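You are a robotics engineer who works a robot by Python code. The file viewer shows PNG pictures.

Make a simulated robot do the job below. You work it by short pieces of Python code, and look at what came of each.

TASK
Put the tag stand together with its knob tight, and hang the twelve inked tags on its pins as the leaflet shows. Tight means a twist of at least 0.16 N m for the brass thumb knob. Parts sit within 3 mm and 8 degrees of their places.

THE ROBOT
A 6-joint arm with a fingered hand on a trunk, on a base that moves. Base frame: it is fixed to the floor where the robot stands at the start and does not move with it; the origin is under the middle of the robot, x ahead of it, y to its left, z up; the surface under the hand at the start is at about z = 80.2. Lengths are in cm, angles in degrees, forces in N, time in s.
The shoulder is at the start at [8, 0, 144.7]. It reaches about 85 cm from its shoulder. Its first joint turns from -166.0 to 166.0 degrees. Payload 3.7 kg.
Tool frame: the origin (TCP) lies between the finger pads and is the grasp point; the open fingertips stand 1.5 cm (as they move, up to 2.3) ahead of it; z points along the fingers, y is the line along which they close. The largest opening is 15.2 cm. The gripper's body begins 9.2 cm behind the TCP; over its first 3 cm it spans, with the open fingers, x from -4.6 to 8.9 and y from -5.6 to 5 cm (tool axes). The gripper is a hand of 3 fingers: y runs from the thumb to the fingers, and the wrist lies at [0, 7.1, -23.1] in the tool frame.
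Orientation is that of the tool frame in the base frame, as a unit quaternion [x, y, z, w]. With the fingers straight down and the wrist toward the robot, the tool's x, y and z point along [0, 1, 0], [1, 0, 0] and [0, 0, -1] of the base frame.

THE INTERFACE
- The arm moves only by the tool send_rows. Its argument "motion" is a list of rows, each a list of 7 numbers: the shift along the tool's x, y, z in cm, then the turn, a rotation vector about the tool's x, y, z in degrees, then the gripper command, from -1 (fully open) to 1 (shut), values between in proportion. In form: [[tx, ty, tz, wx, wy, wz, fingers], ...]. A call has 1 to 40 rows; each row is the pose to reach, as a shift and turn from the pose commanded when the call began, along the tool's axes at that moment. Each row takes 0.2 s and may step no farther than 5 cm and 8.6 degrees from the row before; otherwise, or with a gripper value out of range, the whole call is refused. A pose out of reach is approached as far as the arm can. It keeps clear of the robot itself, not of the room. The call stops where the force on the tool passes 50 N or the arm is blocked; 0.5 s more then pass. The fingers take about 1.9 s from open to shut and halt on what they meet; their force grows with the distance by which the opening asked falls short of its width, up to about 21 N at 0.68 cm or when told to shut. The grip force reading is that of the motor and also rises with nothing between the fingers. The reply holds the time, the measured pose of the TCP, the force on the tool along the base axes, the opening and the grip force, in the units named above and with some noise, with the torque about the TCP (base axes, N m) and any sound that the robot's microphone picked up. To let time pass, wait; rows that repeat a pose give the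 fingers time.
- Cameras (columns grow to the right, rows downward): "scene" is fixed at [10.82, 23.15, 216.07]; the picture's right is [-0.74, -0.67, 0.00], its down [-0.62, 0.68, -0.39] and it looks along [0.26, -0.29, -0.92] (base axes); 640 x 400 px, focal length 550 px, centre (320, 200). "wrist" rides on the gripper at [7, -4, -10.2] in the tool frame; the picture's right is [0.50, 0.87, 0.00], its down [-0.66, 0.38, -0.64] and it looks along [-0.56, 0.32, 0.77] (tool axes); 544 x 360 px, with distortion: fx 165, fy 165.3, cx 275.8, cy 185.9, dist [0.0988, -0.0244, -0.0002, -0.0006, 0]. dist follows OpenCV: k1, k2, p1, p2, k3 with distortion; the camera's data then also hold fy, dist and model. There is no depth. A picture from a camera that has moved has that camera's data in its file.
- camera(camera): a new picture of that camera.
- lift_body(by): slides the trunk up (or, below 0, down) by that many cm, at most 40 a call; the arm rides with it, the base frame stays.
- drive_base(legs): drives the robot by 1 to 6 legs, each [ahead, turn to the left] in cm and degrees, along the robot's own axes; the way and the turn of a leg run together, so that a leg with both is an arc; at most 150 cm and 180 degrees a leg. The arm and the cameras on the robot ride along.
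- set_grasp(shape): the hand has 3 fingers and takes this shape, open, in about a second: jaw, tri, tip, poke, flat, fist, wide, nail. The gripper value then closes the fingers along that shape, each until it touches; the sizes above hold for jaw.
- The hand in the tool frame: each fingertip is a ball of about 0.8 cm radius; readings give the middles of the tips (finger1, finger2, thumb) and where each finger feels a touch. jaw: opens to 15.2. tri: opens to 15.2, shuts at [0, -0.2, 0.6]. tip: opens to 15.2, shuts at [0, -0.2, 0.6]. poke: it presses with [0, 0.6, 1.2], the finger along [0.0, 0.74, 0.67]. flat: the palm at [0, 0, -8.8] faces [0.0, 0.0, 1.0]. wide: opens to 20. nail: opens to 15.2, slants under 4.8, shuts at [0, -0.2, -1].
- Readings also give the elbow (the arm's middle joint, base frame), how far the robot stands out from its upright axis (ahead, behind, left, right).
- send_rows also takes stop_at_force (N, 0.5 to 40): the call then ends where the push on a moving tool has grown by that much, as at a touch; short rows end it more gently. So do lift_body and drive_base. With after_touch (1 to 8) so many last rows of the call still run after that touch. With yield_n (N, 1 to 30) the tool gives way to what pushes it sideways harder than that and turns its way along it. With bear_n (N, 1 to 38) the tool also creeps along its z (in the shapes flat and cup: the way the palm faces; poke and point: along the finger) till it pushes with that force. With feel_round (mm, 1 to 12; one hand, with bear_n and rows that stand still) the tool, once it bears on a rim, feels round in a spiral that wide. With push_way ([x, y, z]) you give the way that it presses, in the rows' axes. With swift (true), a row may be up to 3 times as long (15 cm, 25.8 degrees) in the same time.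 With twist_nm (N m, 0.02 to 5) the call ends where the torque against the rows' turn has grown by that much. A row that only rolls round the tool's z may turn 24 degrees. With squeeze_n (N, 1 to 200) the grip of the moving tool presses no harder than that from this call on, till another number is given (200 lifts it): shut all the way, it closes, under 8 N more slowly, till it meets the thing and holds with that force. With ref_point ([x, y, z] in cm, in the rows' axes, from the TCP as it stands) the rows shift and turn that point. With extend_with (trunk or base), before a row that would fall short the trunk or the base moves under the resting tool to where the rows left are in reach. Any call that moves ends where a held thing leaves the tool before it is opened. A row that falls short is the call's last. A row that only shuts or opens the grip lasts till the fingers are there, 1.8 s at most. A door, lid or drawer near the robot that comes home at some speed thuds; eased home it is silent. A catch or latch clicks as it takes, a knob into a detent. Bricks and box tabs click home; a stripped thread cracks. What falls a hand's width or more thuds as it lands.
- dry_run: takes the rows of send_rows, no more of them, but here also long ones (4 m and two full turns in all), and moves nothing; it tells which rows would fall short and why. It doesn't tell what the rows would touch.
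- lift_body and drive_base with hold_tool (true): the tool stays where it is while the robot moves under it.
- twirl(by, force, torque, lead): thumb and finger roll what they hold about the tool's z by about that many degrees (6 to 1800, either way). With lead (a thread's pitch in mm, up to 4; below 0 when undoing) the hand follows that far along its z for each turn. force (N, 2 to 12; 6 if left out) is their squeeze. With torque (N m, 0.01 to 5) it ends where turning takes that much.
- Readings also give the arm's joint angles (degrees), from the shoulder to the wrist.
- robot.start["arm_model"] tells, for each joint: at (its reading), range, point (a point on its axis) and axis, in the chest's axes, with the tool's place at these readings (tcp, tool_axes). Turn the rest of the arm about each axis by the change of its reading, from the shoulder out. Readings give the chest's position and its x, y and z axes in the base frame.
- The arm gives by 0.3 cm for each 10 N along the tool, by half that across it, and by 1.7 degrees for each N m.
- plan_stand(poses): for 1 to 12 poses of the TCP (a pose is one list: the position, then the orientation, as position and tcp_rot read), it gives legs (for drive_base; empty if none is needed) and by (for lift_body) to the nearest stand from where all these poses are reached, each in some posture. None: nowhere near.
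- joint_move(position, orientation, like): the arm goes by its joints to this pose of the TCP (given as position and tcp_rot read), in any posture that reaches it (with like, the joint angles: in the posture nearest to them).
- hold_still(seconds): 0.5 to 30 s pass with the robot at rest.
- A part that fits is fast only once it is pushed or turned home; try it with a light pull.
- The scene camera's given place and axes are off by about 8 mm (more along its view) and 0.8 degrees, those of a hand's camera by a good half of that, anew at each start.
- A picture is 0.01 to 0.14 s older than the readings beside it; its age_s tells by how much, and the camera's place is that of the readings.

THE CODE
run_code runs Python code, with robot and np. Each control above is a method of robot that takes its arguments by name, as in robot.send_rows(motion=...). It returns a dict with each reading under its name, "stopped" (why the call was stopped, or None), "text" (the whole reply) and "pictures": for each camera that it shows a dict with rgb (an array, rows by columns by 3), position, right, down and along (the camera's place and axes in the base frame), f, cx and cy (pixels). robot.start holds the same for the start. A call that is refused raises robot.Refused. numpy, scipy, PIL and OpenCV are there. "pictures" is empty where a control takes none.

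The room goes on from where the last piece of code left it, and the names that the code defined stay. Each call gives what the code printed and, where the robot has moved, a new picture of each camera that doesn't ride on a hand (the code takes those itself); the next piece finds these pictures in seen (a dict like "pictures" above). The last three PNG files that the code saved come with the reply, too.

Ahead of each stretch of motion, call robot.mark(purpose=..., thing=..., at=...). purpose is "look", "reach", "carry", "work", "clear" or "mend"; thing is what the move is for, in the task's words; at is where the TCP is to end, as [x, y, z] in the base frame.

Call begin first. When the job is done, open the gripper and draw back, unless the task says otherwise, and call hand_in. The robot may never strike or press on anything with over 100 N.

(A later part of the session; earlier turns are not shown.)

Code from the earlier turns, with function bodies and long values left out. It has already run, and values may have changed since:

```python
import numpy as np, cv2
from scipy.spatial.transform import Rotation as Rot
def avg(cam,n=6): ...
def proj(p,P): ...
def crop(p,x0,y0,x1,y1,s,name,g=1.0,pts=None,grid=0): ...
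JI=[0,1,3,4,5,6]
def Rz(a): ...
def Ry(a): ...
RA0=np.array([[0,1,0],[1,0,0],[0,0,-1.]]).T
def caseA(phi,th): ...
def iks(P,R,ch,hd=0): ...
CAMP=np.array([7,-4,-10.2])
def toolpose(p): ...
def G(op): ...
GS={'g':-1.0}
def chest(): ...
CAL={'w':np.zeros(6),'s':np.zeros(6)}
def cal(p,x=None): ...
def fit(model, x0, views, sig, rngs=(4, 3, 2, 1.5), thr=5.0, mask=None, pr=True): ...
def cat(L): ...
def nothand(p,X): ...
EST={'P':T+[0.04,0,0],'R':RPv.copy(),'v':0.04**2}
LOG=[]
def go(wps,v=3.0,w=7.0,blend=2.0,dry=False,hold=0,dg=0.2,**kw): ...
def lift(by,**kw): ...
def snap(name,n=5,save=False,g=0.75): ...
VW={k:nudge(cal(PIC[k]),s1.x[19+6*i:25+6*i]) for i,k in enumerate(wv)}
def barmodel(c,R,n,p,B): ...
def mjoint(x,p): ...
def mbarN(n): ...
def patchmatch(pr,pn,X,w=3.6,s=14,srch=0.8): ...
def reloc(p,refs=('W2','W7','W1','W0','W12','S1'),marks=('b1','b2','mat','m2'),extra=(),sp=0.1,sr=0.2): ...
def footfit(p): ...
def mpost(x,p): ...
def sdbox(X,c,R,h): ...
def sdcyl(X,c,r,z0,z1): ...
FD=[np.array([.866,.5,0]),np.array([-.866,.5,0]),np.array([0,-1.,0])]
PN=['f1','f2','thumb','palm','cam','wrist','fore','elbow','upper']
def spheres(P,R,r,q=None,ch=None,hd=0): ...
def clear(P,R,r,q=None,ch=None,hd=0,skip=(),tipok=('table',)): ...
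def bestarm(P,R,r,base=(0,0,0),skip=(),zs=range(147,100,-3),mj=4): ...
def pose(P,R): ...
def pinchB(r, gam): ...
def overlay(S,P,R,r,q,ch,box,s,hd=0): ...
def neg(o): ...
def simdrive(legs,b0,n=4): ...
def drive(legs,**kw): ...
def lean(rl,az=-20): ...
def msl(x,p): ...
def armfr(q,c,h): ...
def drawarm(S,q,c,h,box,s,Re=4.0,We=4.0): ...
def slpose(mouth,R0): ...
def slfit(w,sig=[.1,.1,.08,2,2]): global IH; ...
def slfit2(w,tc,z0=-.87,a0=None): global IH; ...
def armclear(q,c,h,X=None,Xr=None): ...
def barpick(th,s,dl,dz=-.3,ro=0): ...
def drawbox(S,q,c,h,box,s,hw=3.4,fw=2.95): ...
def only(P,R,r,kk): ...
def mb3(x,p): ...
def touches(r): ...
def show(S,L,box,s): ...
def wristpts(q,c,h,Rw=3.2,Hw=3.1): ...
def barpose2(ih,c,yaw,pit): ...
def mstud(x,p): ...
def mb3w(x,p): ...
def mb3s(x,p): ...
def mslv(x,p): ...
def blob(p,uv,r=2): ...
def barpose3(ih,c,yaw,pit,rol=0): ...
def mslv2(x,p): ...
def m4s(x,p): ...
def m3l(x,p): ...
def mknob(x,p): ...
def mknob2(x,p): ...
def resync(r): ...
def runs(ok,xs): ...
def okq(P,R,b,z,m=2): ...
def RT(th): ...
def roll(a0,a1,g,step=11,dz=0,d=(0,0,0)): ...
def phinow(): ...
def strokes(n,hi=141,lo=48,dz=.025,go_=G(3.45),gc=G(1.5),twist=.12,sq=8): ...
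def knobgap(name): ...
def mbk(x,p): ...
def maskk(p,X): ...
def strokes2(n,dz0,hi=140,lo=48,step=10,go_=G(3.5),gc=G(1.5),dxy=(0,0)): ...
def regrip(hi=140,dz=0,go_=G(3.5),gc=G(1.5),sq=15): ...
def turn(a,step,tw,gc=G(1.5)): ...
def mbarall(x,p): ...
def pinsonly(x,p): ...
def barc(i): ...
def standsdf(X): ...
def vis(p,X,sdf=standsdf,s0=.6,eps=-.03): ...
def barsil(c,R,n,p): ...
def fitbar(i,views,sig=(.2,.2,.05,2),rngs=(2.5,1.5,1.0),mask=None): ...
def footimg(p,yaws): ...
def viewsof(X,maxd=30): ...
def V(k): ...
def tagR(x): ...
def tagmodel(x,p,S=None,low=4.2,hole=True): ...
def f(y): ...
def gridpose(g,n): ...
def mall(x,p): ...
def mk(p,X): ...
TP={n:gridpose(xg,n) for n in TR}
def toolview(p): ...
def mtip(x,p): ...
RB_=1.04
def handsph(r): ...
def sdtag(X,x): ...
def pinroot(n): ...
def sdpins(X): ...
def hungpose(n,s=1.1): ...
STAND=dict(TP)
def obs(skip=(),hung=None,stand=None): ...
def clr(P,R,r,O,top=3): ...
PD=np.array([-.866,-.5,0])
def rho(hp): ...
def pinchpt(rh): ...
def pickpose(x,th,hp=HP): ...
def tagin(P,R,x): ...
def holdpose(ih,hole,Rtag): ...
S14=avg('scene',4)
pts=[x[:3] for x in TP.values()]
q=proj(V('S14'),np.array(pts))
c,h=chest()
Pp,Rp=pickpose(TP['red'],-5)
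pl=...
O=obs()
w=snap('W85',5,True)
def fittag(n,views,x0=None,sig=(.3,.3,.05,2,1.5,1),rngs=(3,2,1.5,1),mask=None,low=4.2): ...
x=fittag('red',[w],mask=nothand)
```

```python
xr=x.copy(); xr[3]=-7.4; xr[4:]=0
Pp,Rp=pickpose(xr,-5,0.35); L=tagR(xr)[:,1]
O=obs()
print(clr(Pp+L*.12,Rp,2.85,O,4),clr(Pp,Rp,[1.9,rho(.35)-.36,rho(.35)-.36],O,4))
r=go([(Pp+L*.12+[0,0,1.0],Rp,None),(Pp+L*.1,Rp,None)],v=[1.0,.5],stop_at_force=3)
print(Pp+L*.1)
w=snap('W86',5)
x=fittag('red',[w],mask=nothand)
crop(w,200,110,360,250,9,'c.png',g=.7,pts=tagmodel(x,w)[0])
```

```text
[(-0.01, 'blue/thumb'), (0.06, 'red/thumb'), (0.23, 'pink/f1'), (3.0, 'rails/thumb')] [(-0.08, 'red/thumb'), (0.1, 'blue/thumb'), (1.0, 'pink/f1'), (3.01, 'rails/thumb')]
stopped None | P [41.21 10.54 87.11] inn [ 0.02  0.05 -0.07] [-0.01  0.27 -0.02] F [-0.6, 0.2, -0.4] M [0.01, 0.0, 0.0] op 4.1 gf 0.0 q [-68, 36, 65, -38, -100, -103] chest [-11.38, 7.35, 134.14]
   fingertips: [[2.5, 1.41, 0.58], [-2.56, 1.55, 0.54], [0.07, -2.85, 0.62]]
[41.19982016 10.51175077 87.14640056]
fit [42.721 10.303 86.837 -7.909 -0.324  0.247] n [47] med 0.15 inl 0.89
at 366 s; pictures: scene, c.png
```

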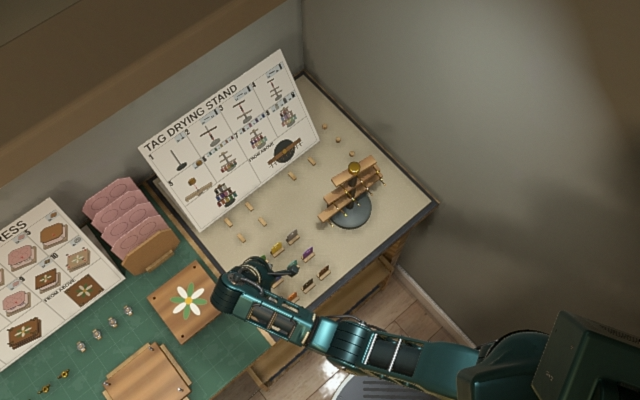

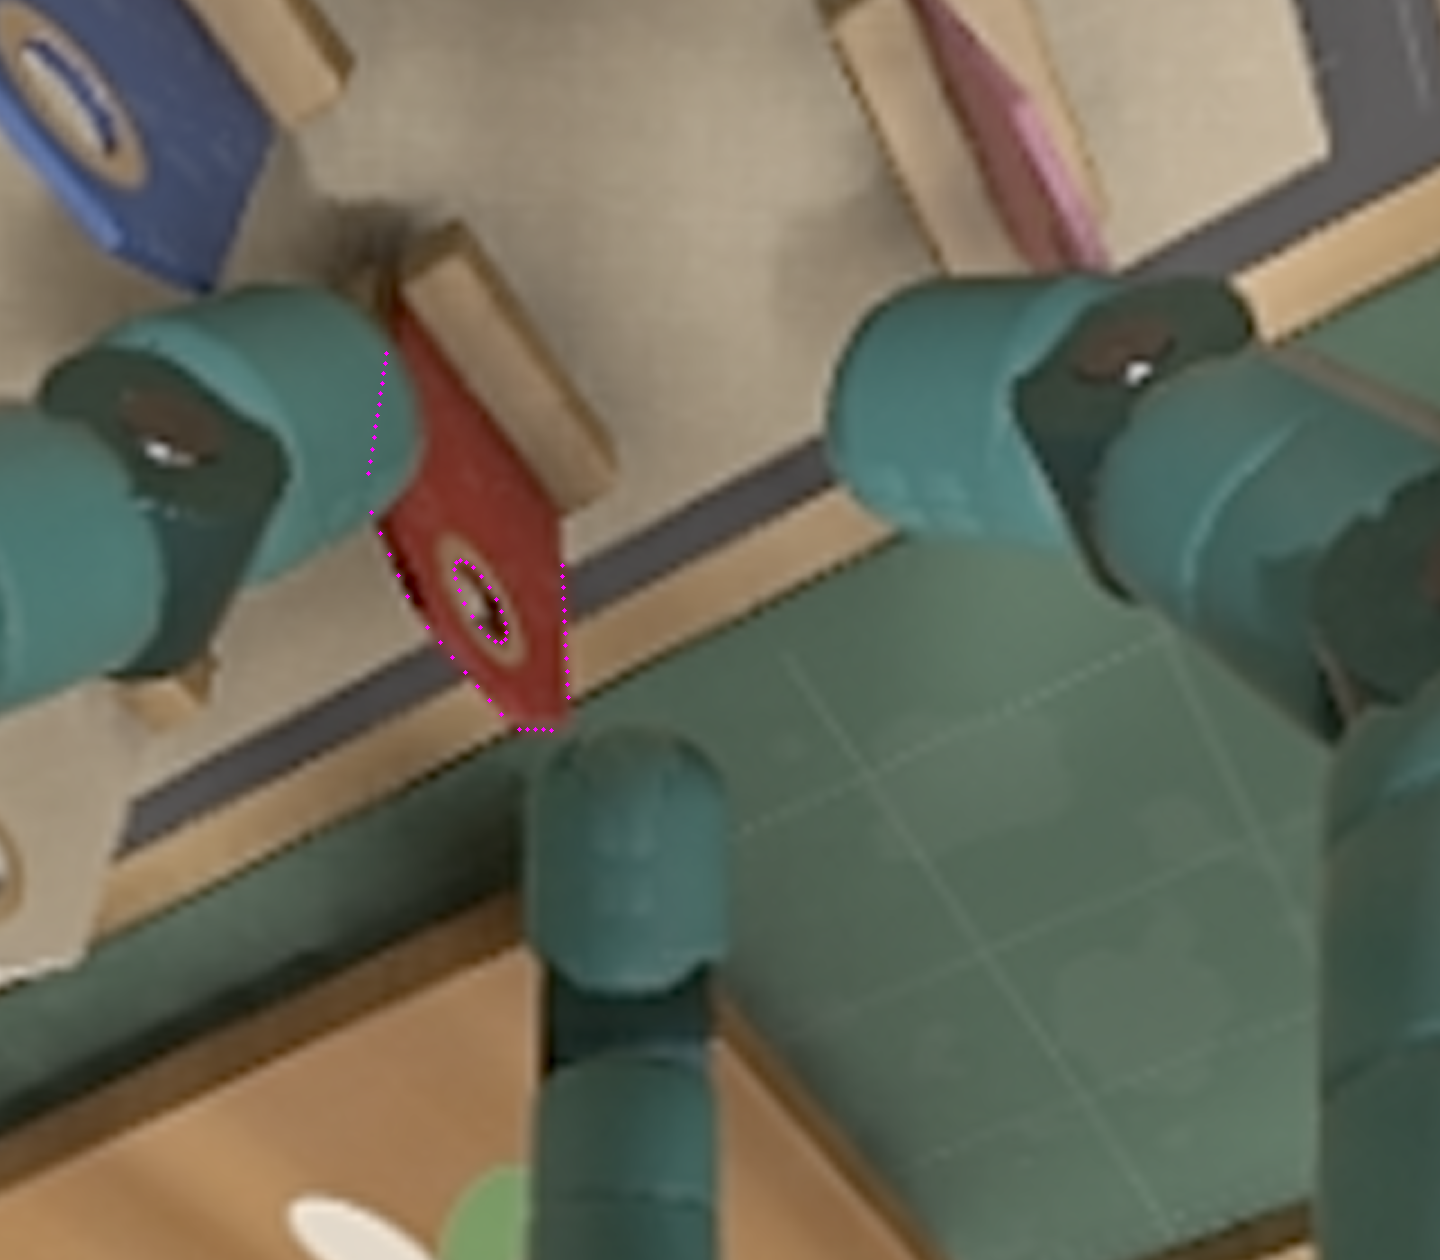

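```python
def handvis(p,X,m=.08):
    # hidden by the hand model?
    P,R=toolpose(p['raw']); t=p['raw']['tips']; rs=np.hypot(t[:,0],t[:,1])
    H=handsph(list(rs)); H=H[H[:,4]<4]; C=H[:,:3]@R.T+P-p['position']; D=X-p['position']; Ld=np.linalg.norm(D,axis=1); D=D/Ld[:,None]
    s=np.clip(D@C.T,0,Ld[:,None]-.05); d=np.linalg.norm(C[None]-s[...,None]*D[:,None],axis=2)-H[:,3]-m-np.where(H[:,2]<-.5,.35,0)
    return d.min(1)>0
def gridfit(w,names,pr=True):
    return fit(lambda x,p:cat([tagmodel(STAND[n]+np.r_[x[:3],0,0,0],p,low=3.5) for n in names]),[0,0,0],[w],[.3,.3,.3],rngs=(3,2,1.5,1),thr=3,mask=handvis,pr=pr)
for k in('W85','W86'):
    w=V(k); print(k); gridfit(w,['red','blue','green','yellow','teal','orange','pink','white','grey'])
    for n in ['red','blue','green','yellow','teal','orange','pink']:
        print(n,np.round(fit(lambda x,p:tagmodel(x,p,low=3.8),TP[n],[w],(.3,.3,.05,2,1.5,1),rngs=(3,2,1.5,1),thr=3,mask=handvis,pr=False)-TP[n],2))
X=cat([tagmodel(STAND[n],w,low=3.5) for n in STAND])[0]
crop(w,0,0,360,250,5,'c.png',g=.7,pts=X[handvis(w,X)])
print([ (np.round(a,2)) for a,b,c_ in LOG[-3:]])
```

```text
W85
fit [-0.     0.03  -0.051] n [403] med 0.22 inl 0.81
red [-0.01  0.02  0.    0.81 -0.45  0.16]
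blue [-0.    0.02 -0.02 -0.17 -0.59  0.47]
green [-0.04  0.04  0.01 -0.48 -0.62 -0.28]
yellow [-0.06  0.05  0.   -0.34  0.06  0.12]
teal [-0.01  0.05 -0.01 -0.13 -0.35 -0.26]
orange [-0.08  0.02  0.02 -4.37  0.09 -0.43]
pink [-0.01 -0.   -0.    5.01  2.93  0.13]
W86
fit [ 0.061 -0.049  0.03 ] n [318] med 0.21 inl 0.86
red [ 0.14  0.09 -0.01 -0.17 -0.43  0.18]
blue [ 0.06 -0.05  0.04  0.3  -0.62  0.01]
green [ 0.09 -0.06  0.    0.03  0.01 -0.07]
yellow [ 0.13 -0.07 -0.08 -2.78  0.17  0.03]
teal [-0.08  0.07 -0.03  1.95 -2.1  -0.87]
orange [-0.01  0.01  0.01 -2.91 -0.61 -1.24]
pink [-0.06  0.24  0.    1.81 -0.97  0.02]
[array([ 0.23, -0.07,  0.02]), array([ 0.04, -0.12,  0.17]), array([ 0.02,  0.05, -0.07])]
at 366 s; pictures: c.png
```

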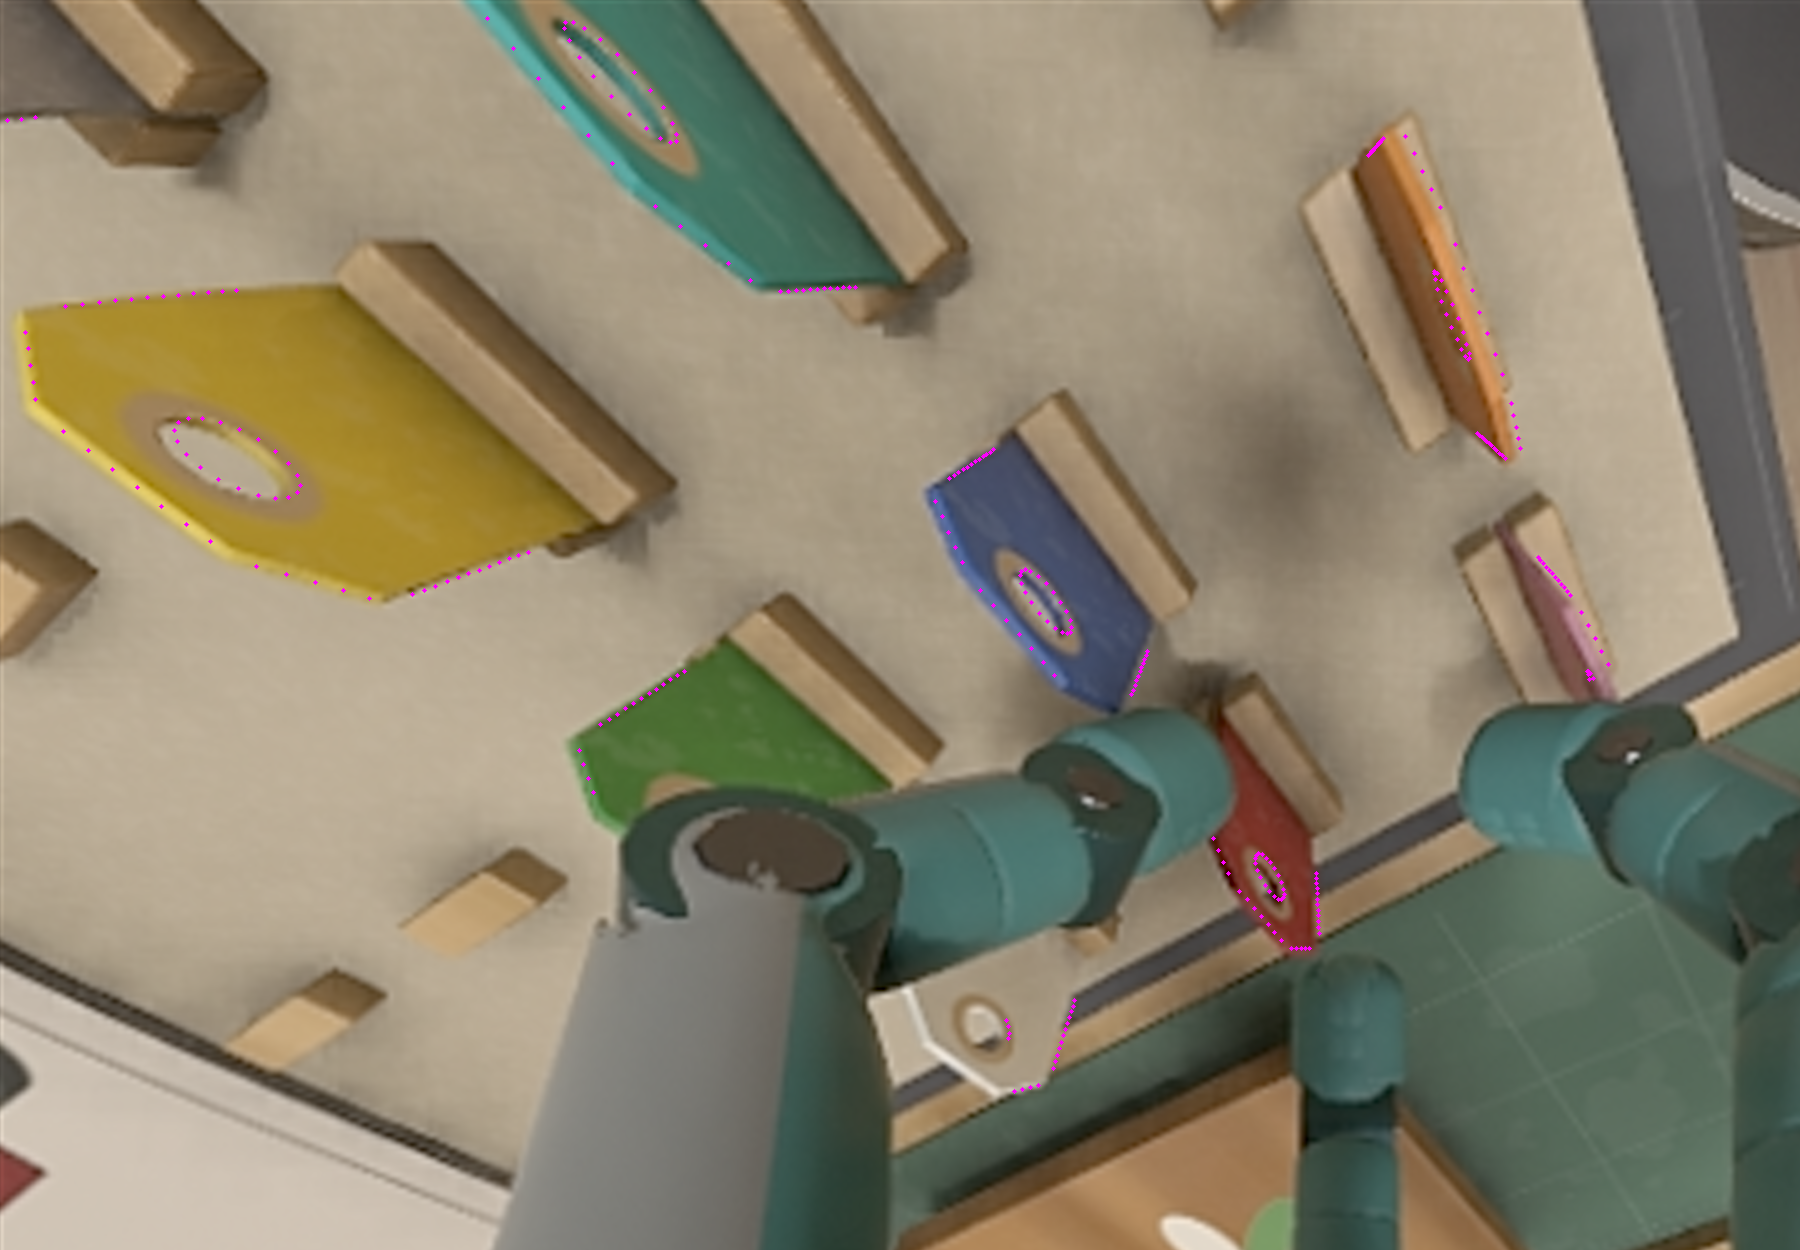

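```python
xr2=np.r_[42.68,10.27,86.86,-7.5,0,0]
Pp,Rp=pickpose(xr2,-5,0.33); print(Pp)
r=go([(Pp,Rp,G(2.2))],dg=.08,blend=0,hold=3,squeeze_n=3.5)
w=snap('W87',5)
x=fittag('red',[w],x0=xr2,mask=handvis,sig=(.3,.3,.1,3,3,2))
crop(w,200,110,360,250,9,'c.png',g=.7,pts=tagmodel(x,w)[0])
```

```text
[41.29500141 10.45235718 87.13458577]
stopped stopped in row 7: the held thing left the tool; the commanded pose is now the measured one | P [41.25 10.51 87.22] inn [-0.05  0.06  0.08] [-0.04  0.25  0.1 ] F [0.7, 0.3, -0.7] M [0.0, -0.01, -0.02] op 2.59 gf 3.9 q [-68, 36, 66, -38, -100, -103] chest [-11.36, 7.35, 134.14]
   mean force: [0.64, -0.28, -0.19] | fingertips: [[1.48, 0.92, 0.44], [-1.36, 0.81, 0.39], [-0.04, -1.89, 0.57]] | stopped in row 7: the held thing left the tool; the commanded pose is now the measured one
fit [42.8   10.291 86.878 -8.919  0.911  0.149] n [28] med 0.48 inl 0.5
at 368 s; pictures: scene, c.png
```

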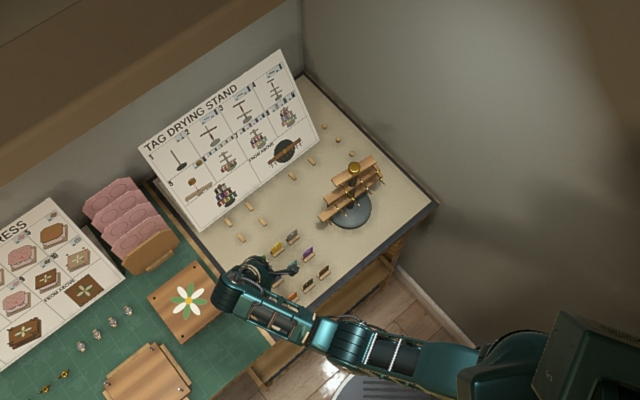

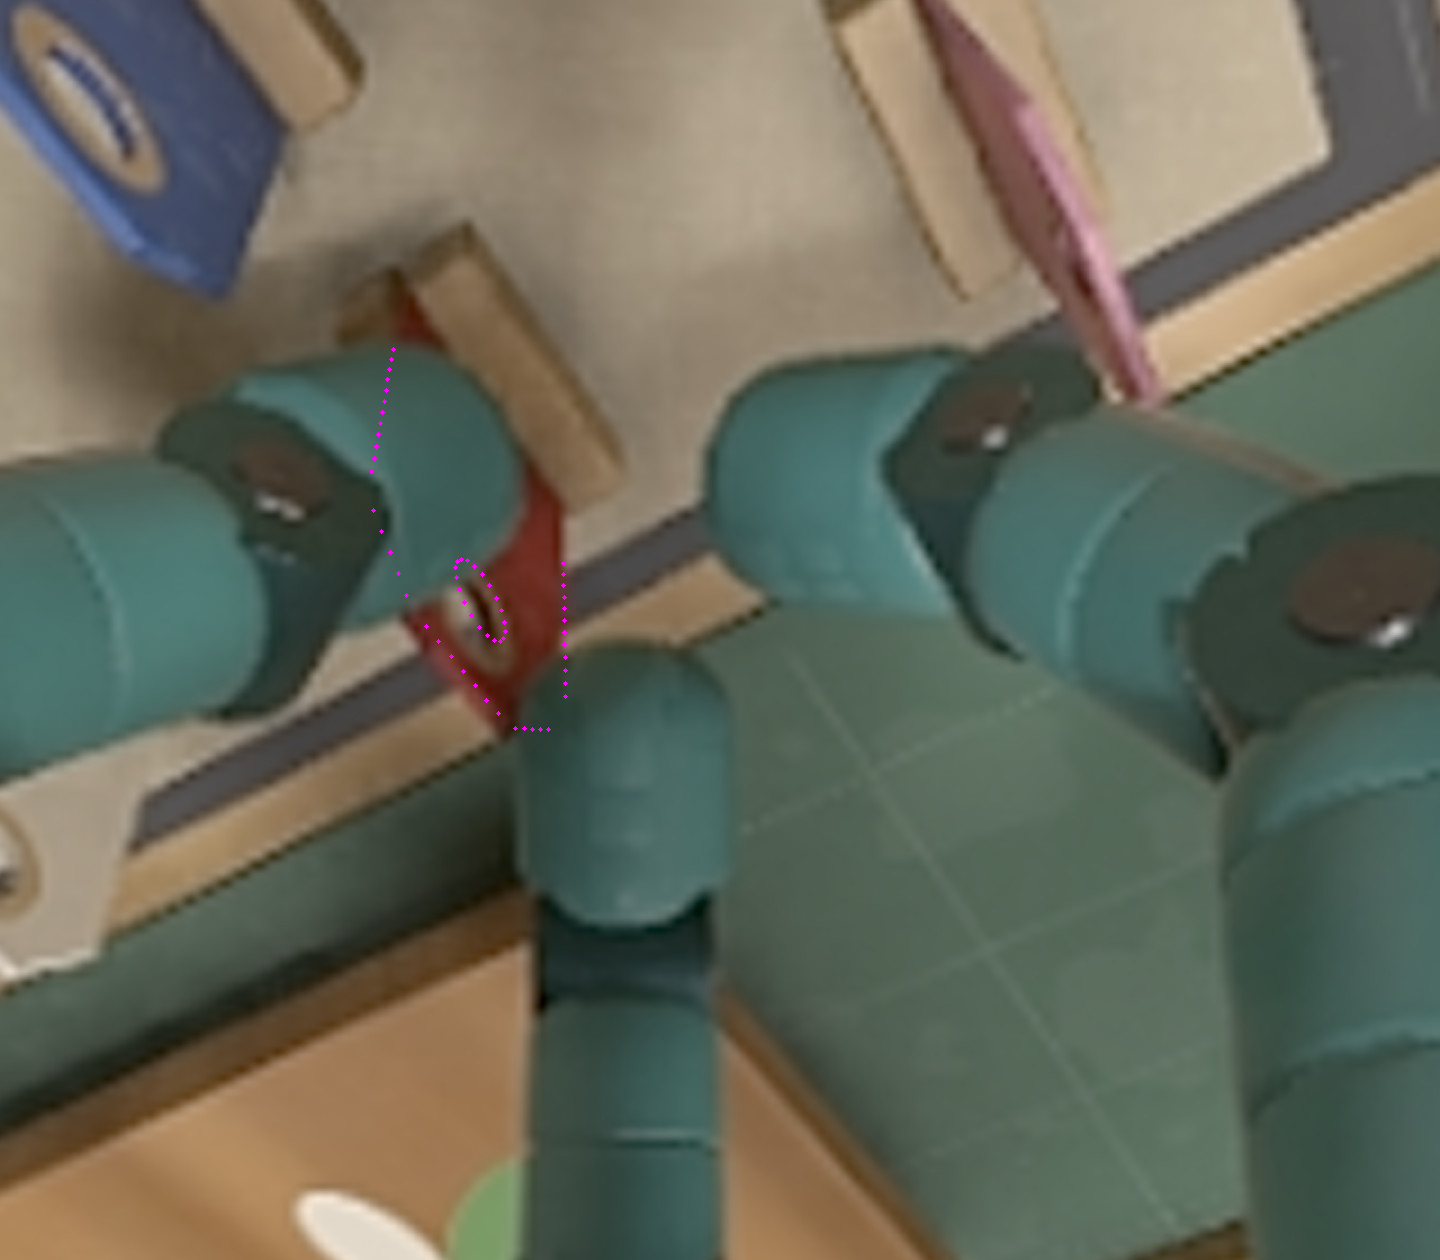

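```python
print(r['text'])
rr=robot.camera(camera='wrist'); print(rr['text'])
w=snap('W88',6,True)
x=fittag('red',[w],x0=np.r_[42.95,10.27,86.86,-7.5,3,0],mask=lambda p,X:nothand(p,X),sig=(.3,.3,.05,3,3,2),rngs=(2,1.5,1))
crop(w,230,130,310,200,20,'c.png',g=.6,pts=tagmodel(x,w)[0])
gridfit(w,['blue','green','yellow','teal','orange','pink','white','grey'])
```

```text
time_s: 367.8
position: [41.19, 10.63, 87.18]
tcp_rot: [-0.196, 0.98, 0.015, -0.043]
contact_force: [0.7, 0.3, -0.7]
mean force: [0.64, -0.28, -0.19]
moment: [0.0, -0.01, -0.02]
opening: 2.59
grasp_force: 3.9
shape: tip
fingertips: [[1.48, 0.92, 0.44], [-1.36, 0.81, 0.39], [-0.04, -1.89, 0.57]]
joint angles: [-68.1, 36.1, 0.0, 65.7, -38.4, -100.4, -103.4]
elbow: [15.48, 8.42, 108.67]
joints allow a turn about the tool's z of: [60.0, -70.0]
trunk travel left (down, up): [-70.2, 13.8]
robot x, y, heading: [-11.18, 7.55, -49.3]
stands out: [38.4, 26.8, 51.3, 30.4]
chest position: [-11.36, 7.35, 134.14]
chest axes: [[0.6474, -0.7621, 0.0], [0.7621, 0.6474, -0.0002], [0.0002, 0.0001, 1.0]]
stopped in row 7: the held thing left the tool; the commanded pose is now the measured one
taken
fit [42.971 10.287 86.863 -6.84   2.773  0.059] n [29] med 0.14 inl 0.79
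fit [0.078 0.047 0.004] n [307] med 0.18 inl 0.85
at 368 s; pictures: W88.png, c.png
```

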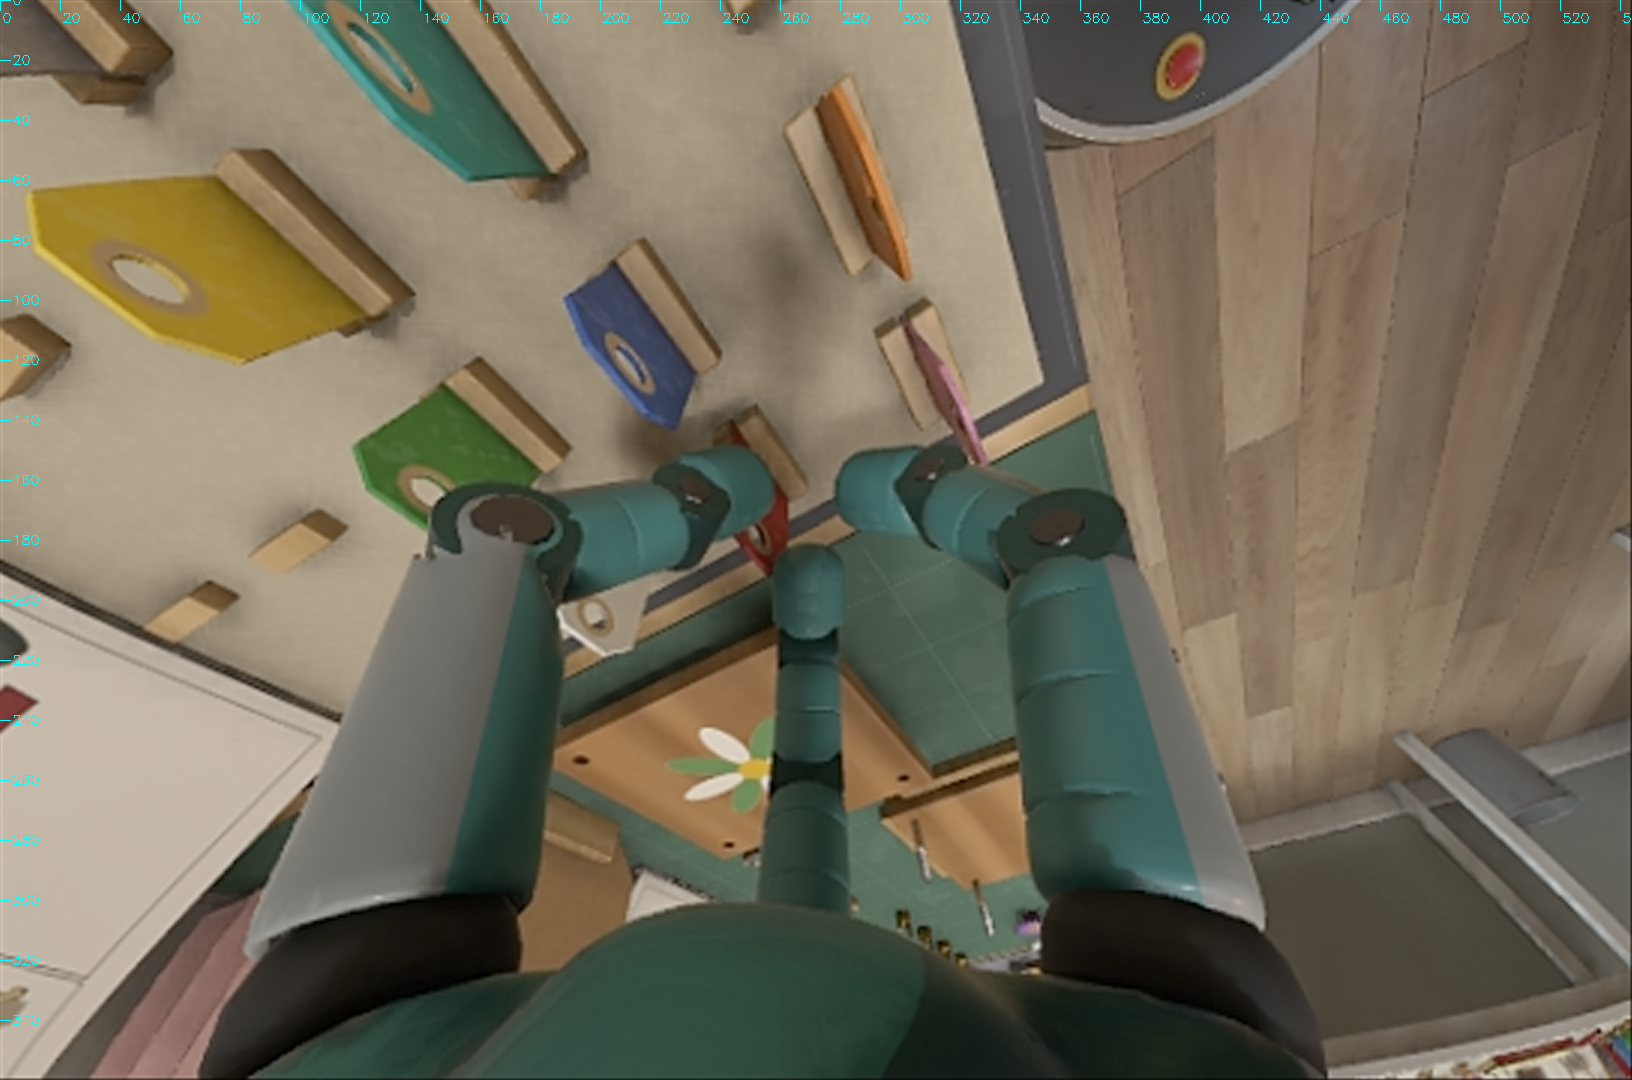

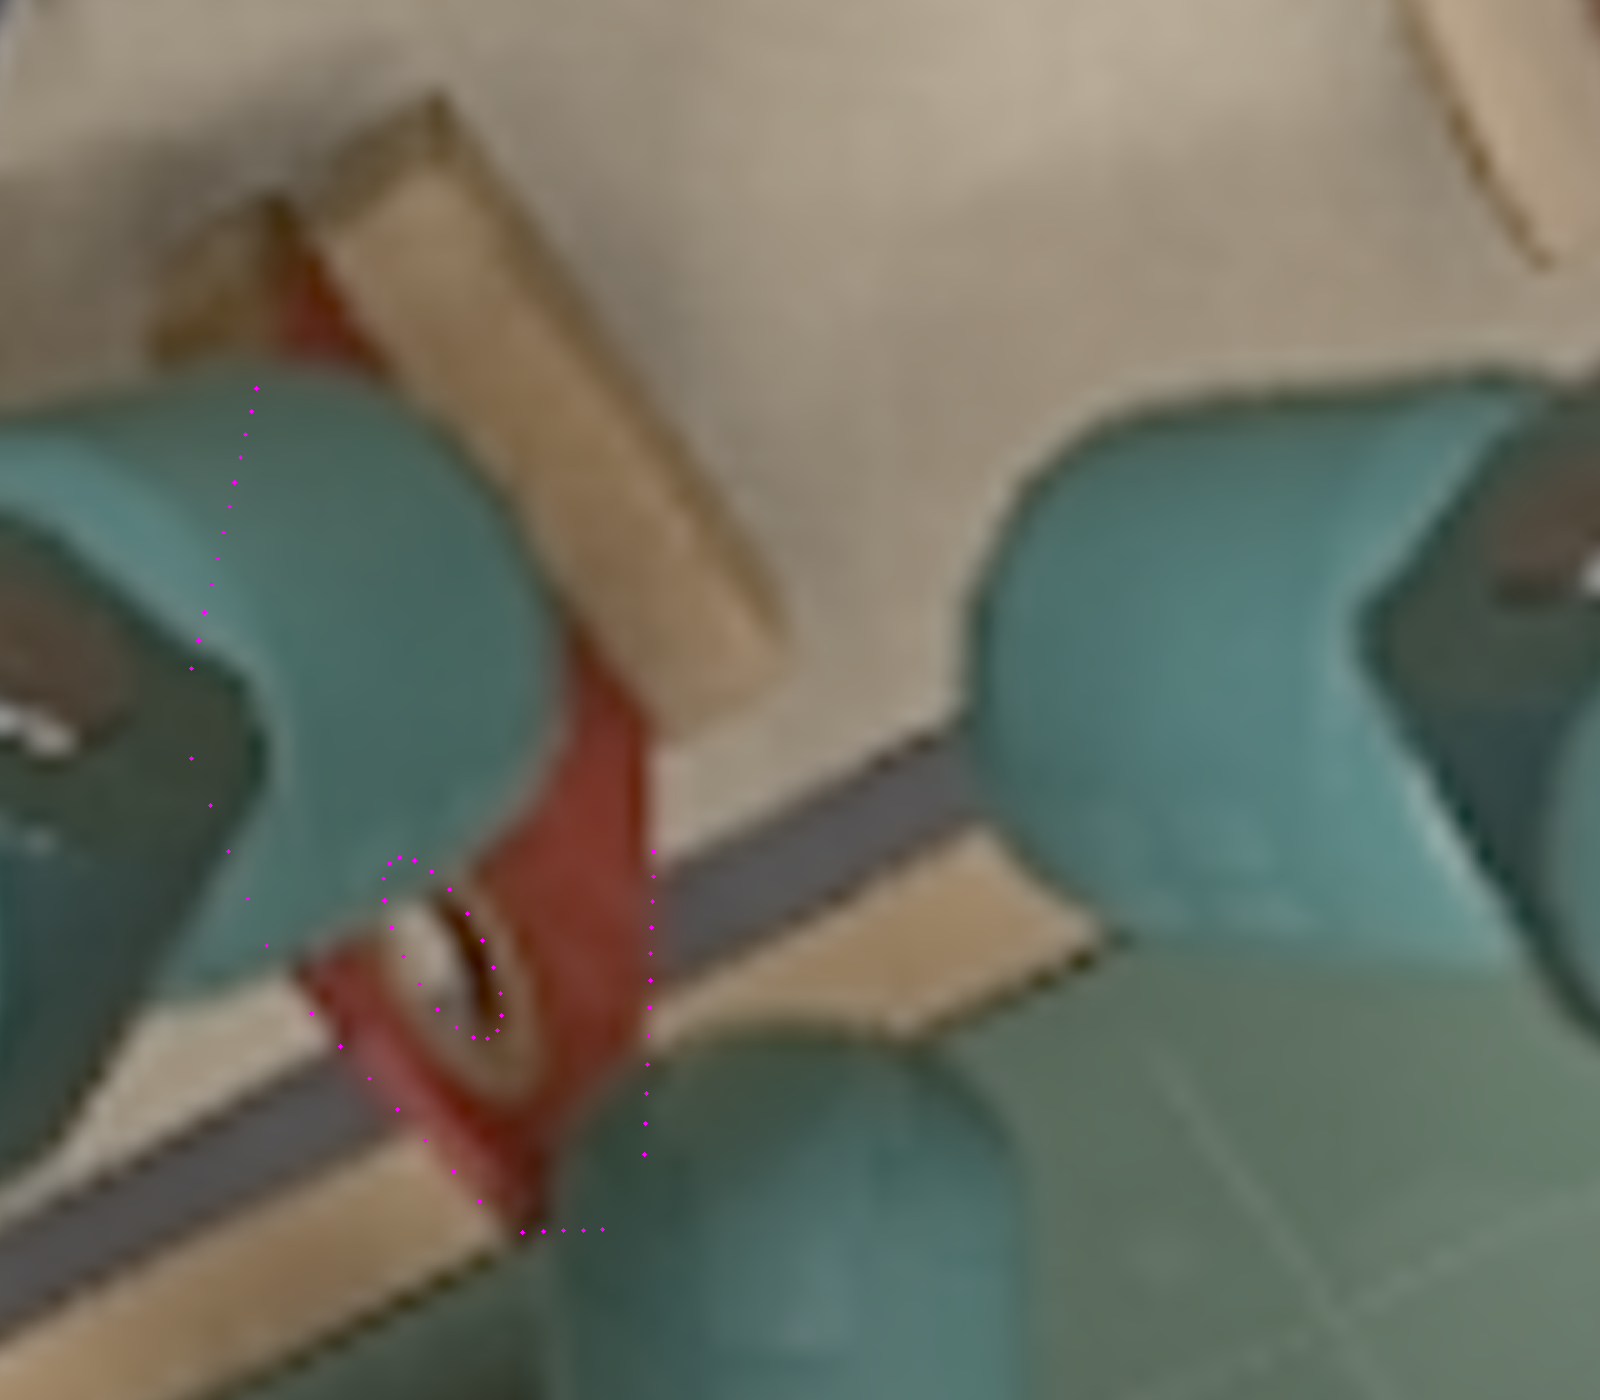

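```python
xl=x.copy()
def domesil(C,R_,p,axis,n=16,half=70):
    v=C-p['position']; d=np.linalg.norm(v); v/=d; a=axis-(axis@v)*v; a/=np.linalg.norm(a); b=np.cross(v,a); t=np.radians(np.linspace(-half,half,n))
    rr=R_*np.sqrt(1-(R_/d)**2); c=C-v*R_**2/d
    return c+rr*(np.cos(t)[:,None]*a+np.sin(t)[:,None]*b),-np.sin(t)[:,None]*a+np.cos(t)[:,None]*b
def fitfing(w,r0=(1.9,1.9,1.9),pr=True):
    tv=toolview(w); o=[]
    for i in range(3):
        u=np.array(FD[i],float); ax=-u*.58+[0,0,.81]
        o.append(fit(lambda x,p:domesil(u*(x[0]+.36)+[0,0,.62],RB_,p,ax),[r0[i]],[tv],[.5],rngs=(3,2,1.5,1),thr=3,pr=False)[0])
    if pr: print('finger r',np.round(o,2))
    return np.array(o)
for k,r0 in(('W85',2.85),('W86',2.85),('W87',1.9),('W88',1.9)): rf=fitfing(V(k),[r0]*3)
P,R=toolpose(w['raw']); Rg=tagR(xl)
for i in(1,2):
    u=np.array(FD[i],float)
    for nm,C,Rb in(('dome',u*(rf[i]+.36)+[0,0,.62],RB_),('ball',u*rf[i]+[0,0,.6],.8)):
        X=P+R@C; print(PN[i],nm,np.round(Rg.T@(X-xl[:3]),2),np.round(sdtag(X[None],xl)-Rb,2))
tv=toolview(w); pts=np.vstack([domesil(np.array(FD[i])*(rf[i]+.36)+[0,0,.62],RB_,tv,-np.array(FD[i])*.58+[0,0,.81],30,100)[0] for i in range(3)]+[domesil(np.array(FD[i])*(rf[i])+[0,0,.6],.8,tv,-np.array(FD[i])*.58+[0,0,.81],15,180)[0] for i in range(3)])
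crop(tv,210,130,330,230,14,'c.png',g=.6,pts=pts)
print(FD)
```

```text
finger r [2.85 2.83 2.74]
finger r [2.86 2.9  2.77]
finger r [1.64 1.69 1.74]
finger r [1.65 1.69 1.74]
f2 dome [-0.73  1.78 -0.4 ] [-0.26]
f2 ball [-0.92  1.47 -0.37] [0.07]
thumb dome [-0.75 -1.81 -0.39] [-0.24]
thumb ball [-0.92 -1.5  -0.36] [0.08]
[array([0.866, 0.5  , 0.   ]), array([-0.866,  0.5  ,  0.   ]), array([ 0., -1.,  0.])]
at 368 s; pictures: c.png
```

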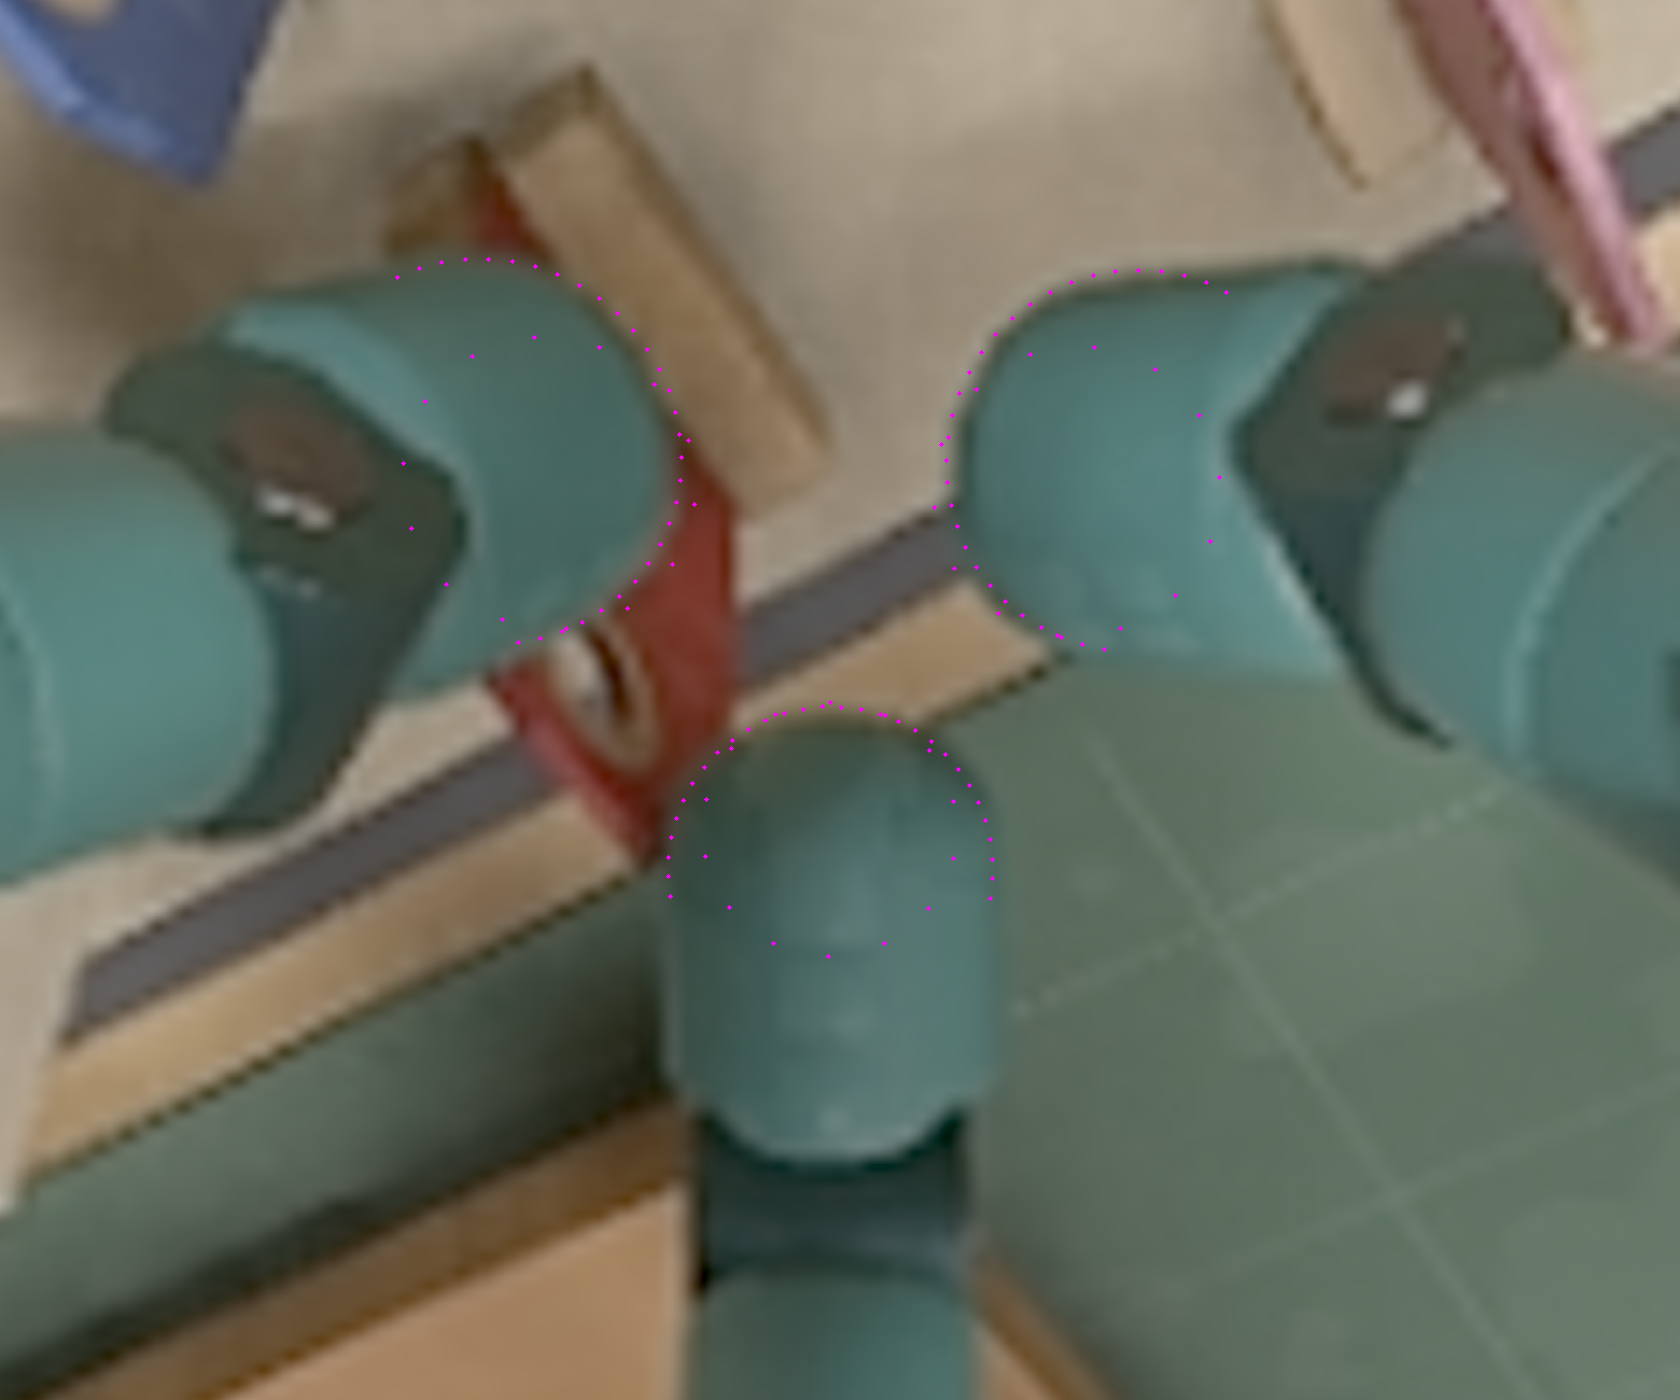

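```python
handsph_vis=handsph
def handsph2(r):
    S=handsph_vis(r); rs=r if hasattr(r,'__len__') else [r]*3
    for i in range(3):
        j=np.where(S[:,4]==i)[0][:6]; u=np.array(FD[i],float)
        for k,t in zip(j,np.arange(6)/6):
            q=np.array([rs[i],.6,.8])*(1-t)+np.array([rs[i]+1.62,-1.15,1.0])*t; S[k,:3]=u*q[0]+[0,0,q[1]]; S[k,3]=q[2]
    return S
def clr2(P,R,r,O,top=3):
    H=handsph2(r); X=H[:,:3]@R.T+P; o=[]
    for k,f in O.items():
        d=f(X)-H[:,3]; i=d.argmin(); o.append((round(float(d[i]),2),k+'/'+PN[int(H[i,4])]))
    return sorted(o)[:top]
RCT=2.77
def pickpose(x,th,hp=-.15,dn=.03):
    R=Rz(x[3])@caseA(0,th)@Rz(-120); return x[:3]+tagR(x)@[dn,0,-.8+hp]-R@(PD*RCT/2+[0,0,.6]),R
xl[3]=-7.3; xl[5]=0; STAND['red']=xl.copy()
Pp,Rp=pickpose(xl,-5); print(Pp,EST['P']); O=obs(); L=tagR(xl)[:,1]; N=Rz(xl[3])[:,0]
print(clr2(Pp+L*.04,Rp,2.95,O),clr(Pp+L*.04,Rp,2.95,O))
robot.mark(purpose='mend',thing='red tag',at=[float(v) for v in Pp])
GS['g']=G(2.0)
P0=EST['P'].copy()
r=go([(P0-N*.1+[0,0,.15],Rp,G(4.3))],dg=.1,blend=0,hold=1)
r=go([(Pp+L*.04,Rp,None)],v=.4,stop_at_force=3)
w=snap('W89',5)
x=fittag('red',[w],x0=xl,mask=handvis,sig=(.3,.3,.05,2,2,1))
g=gridfit(w,['blue','green','yellow','teal','orange','pink','white','grey'])
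rf=fitfing(w,[2.95]*3)
def rel(w,x,r=RCT):
    P,R=toolpose(w['raw']); return np.array([tagR(x).T@(P+R@(np.array(FD[i])*r+[0,0,.6])-x[:3]) for i in(1,2)])
print(np.round(rel(w,x),2))
crop(w,200,110,360,250,9,'c.png',g=.7,pts=tagmodel(x,w)[0])
```

```text
[41.63826646 10.4576589  86.63143638] [41.24970263 10.50921985 87.21831479]
[(0.12, 'red/thumb'), (0.26, 'blue/thumb'), (0.44, 'pink/f1')] [(-0.02, 'blue/thumb'), (0.21, 'red/thumb'), (0.26, 'pink/f1')]
stopped None | P [41.04 10.52 87.38] inn [-0.22  0.    0.02] [-0.08  0.34 -0.07] F [0.5, 0.2, 0.2] M [0.03, -0.03, -0.02] op 4.29 gf 0.1 q [-68, 36, 67, -38, -101, -104] chest [-11.37, 7.36, 134.14]
   fingertips: [[2.5, 1.52, 0.56], [-2.57, 1.53, 0.68], [-0.03, -2.96, 0.6]]
stopped None | P [41.68 10.51 86.62] inn [ 0.1   0.03 -0.04] [ 0.18 -0.   -0.14] F [-0.7, 0.9, 1.0] M [0.01, -0.02, 0.0] op 4.3 gf 0.0 q [-68, 37, 63, -38, -99, -102] chest [-11.35, 7.36, 134.14]
   fingertips: [[2.5, 1.52, 0.56], [-2.57, 1.53, 0.68], [-0.03, -2.96, 0.6]]
fit [42.955 10.264 86.832 -7.493  3.107  0.276] n [54] med 0.17 inl 0.89
fit [ 0.048 -0.036  0.035] n [268] med 0.18 inl 0.93
finger r [2.88 3.01 2.83]
[[ 0.08  2.48 -0.94]
 [ 0.09 -2.32 -0.92]]
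at 370 s; pictures: scene, c.png
```

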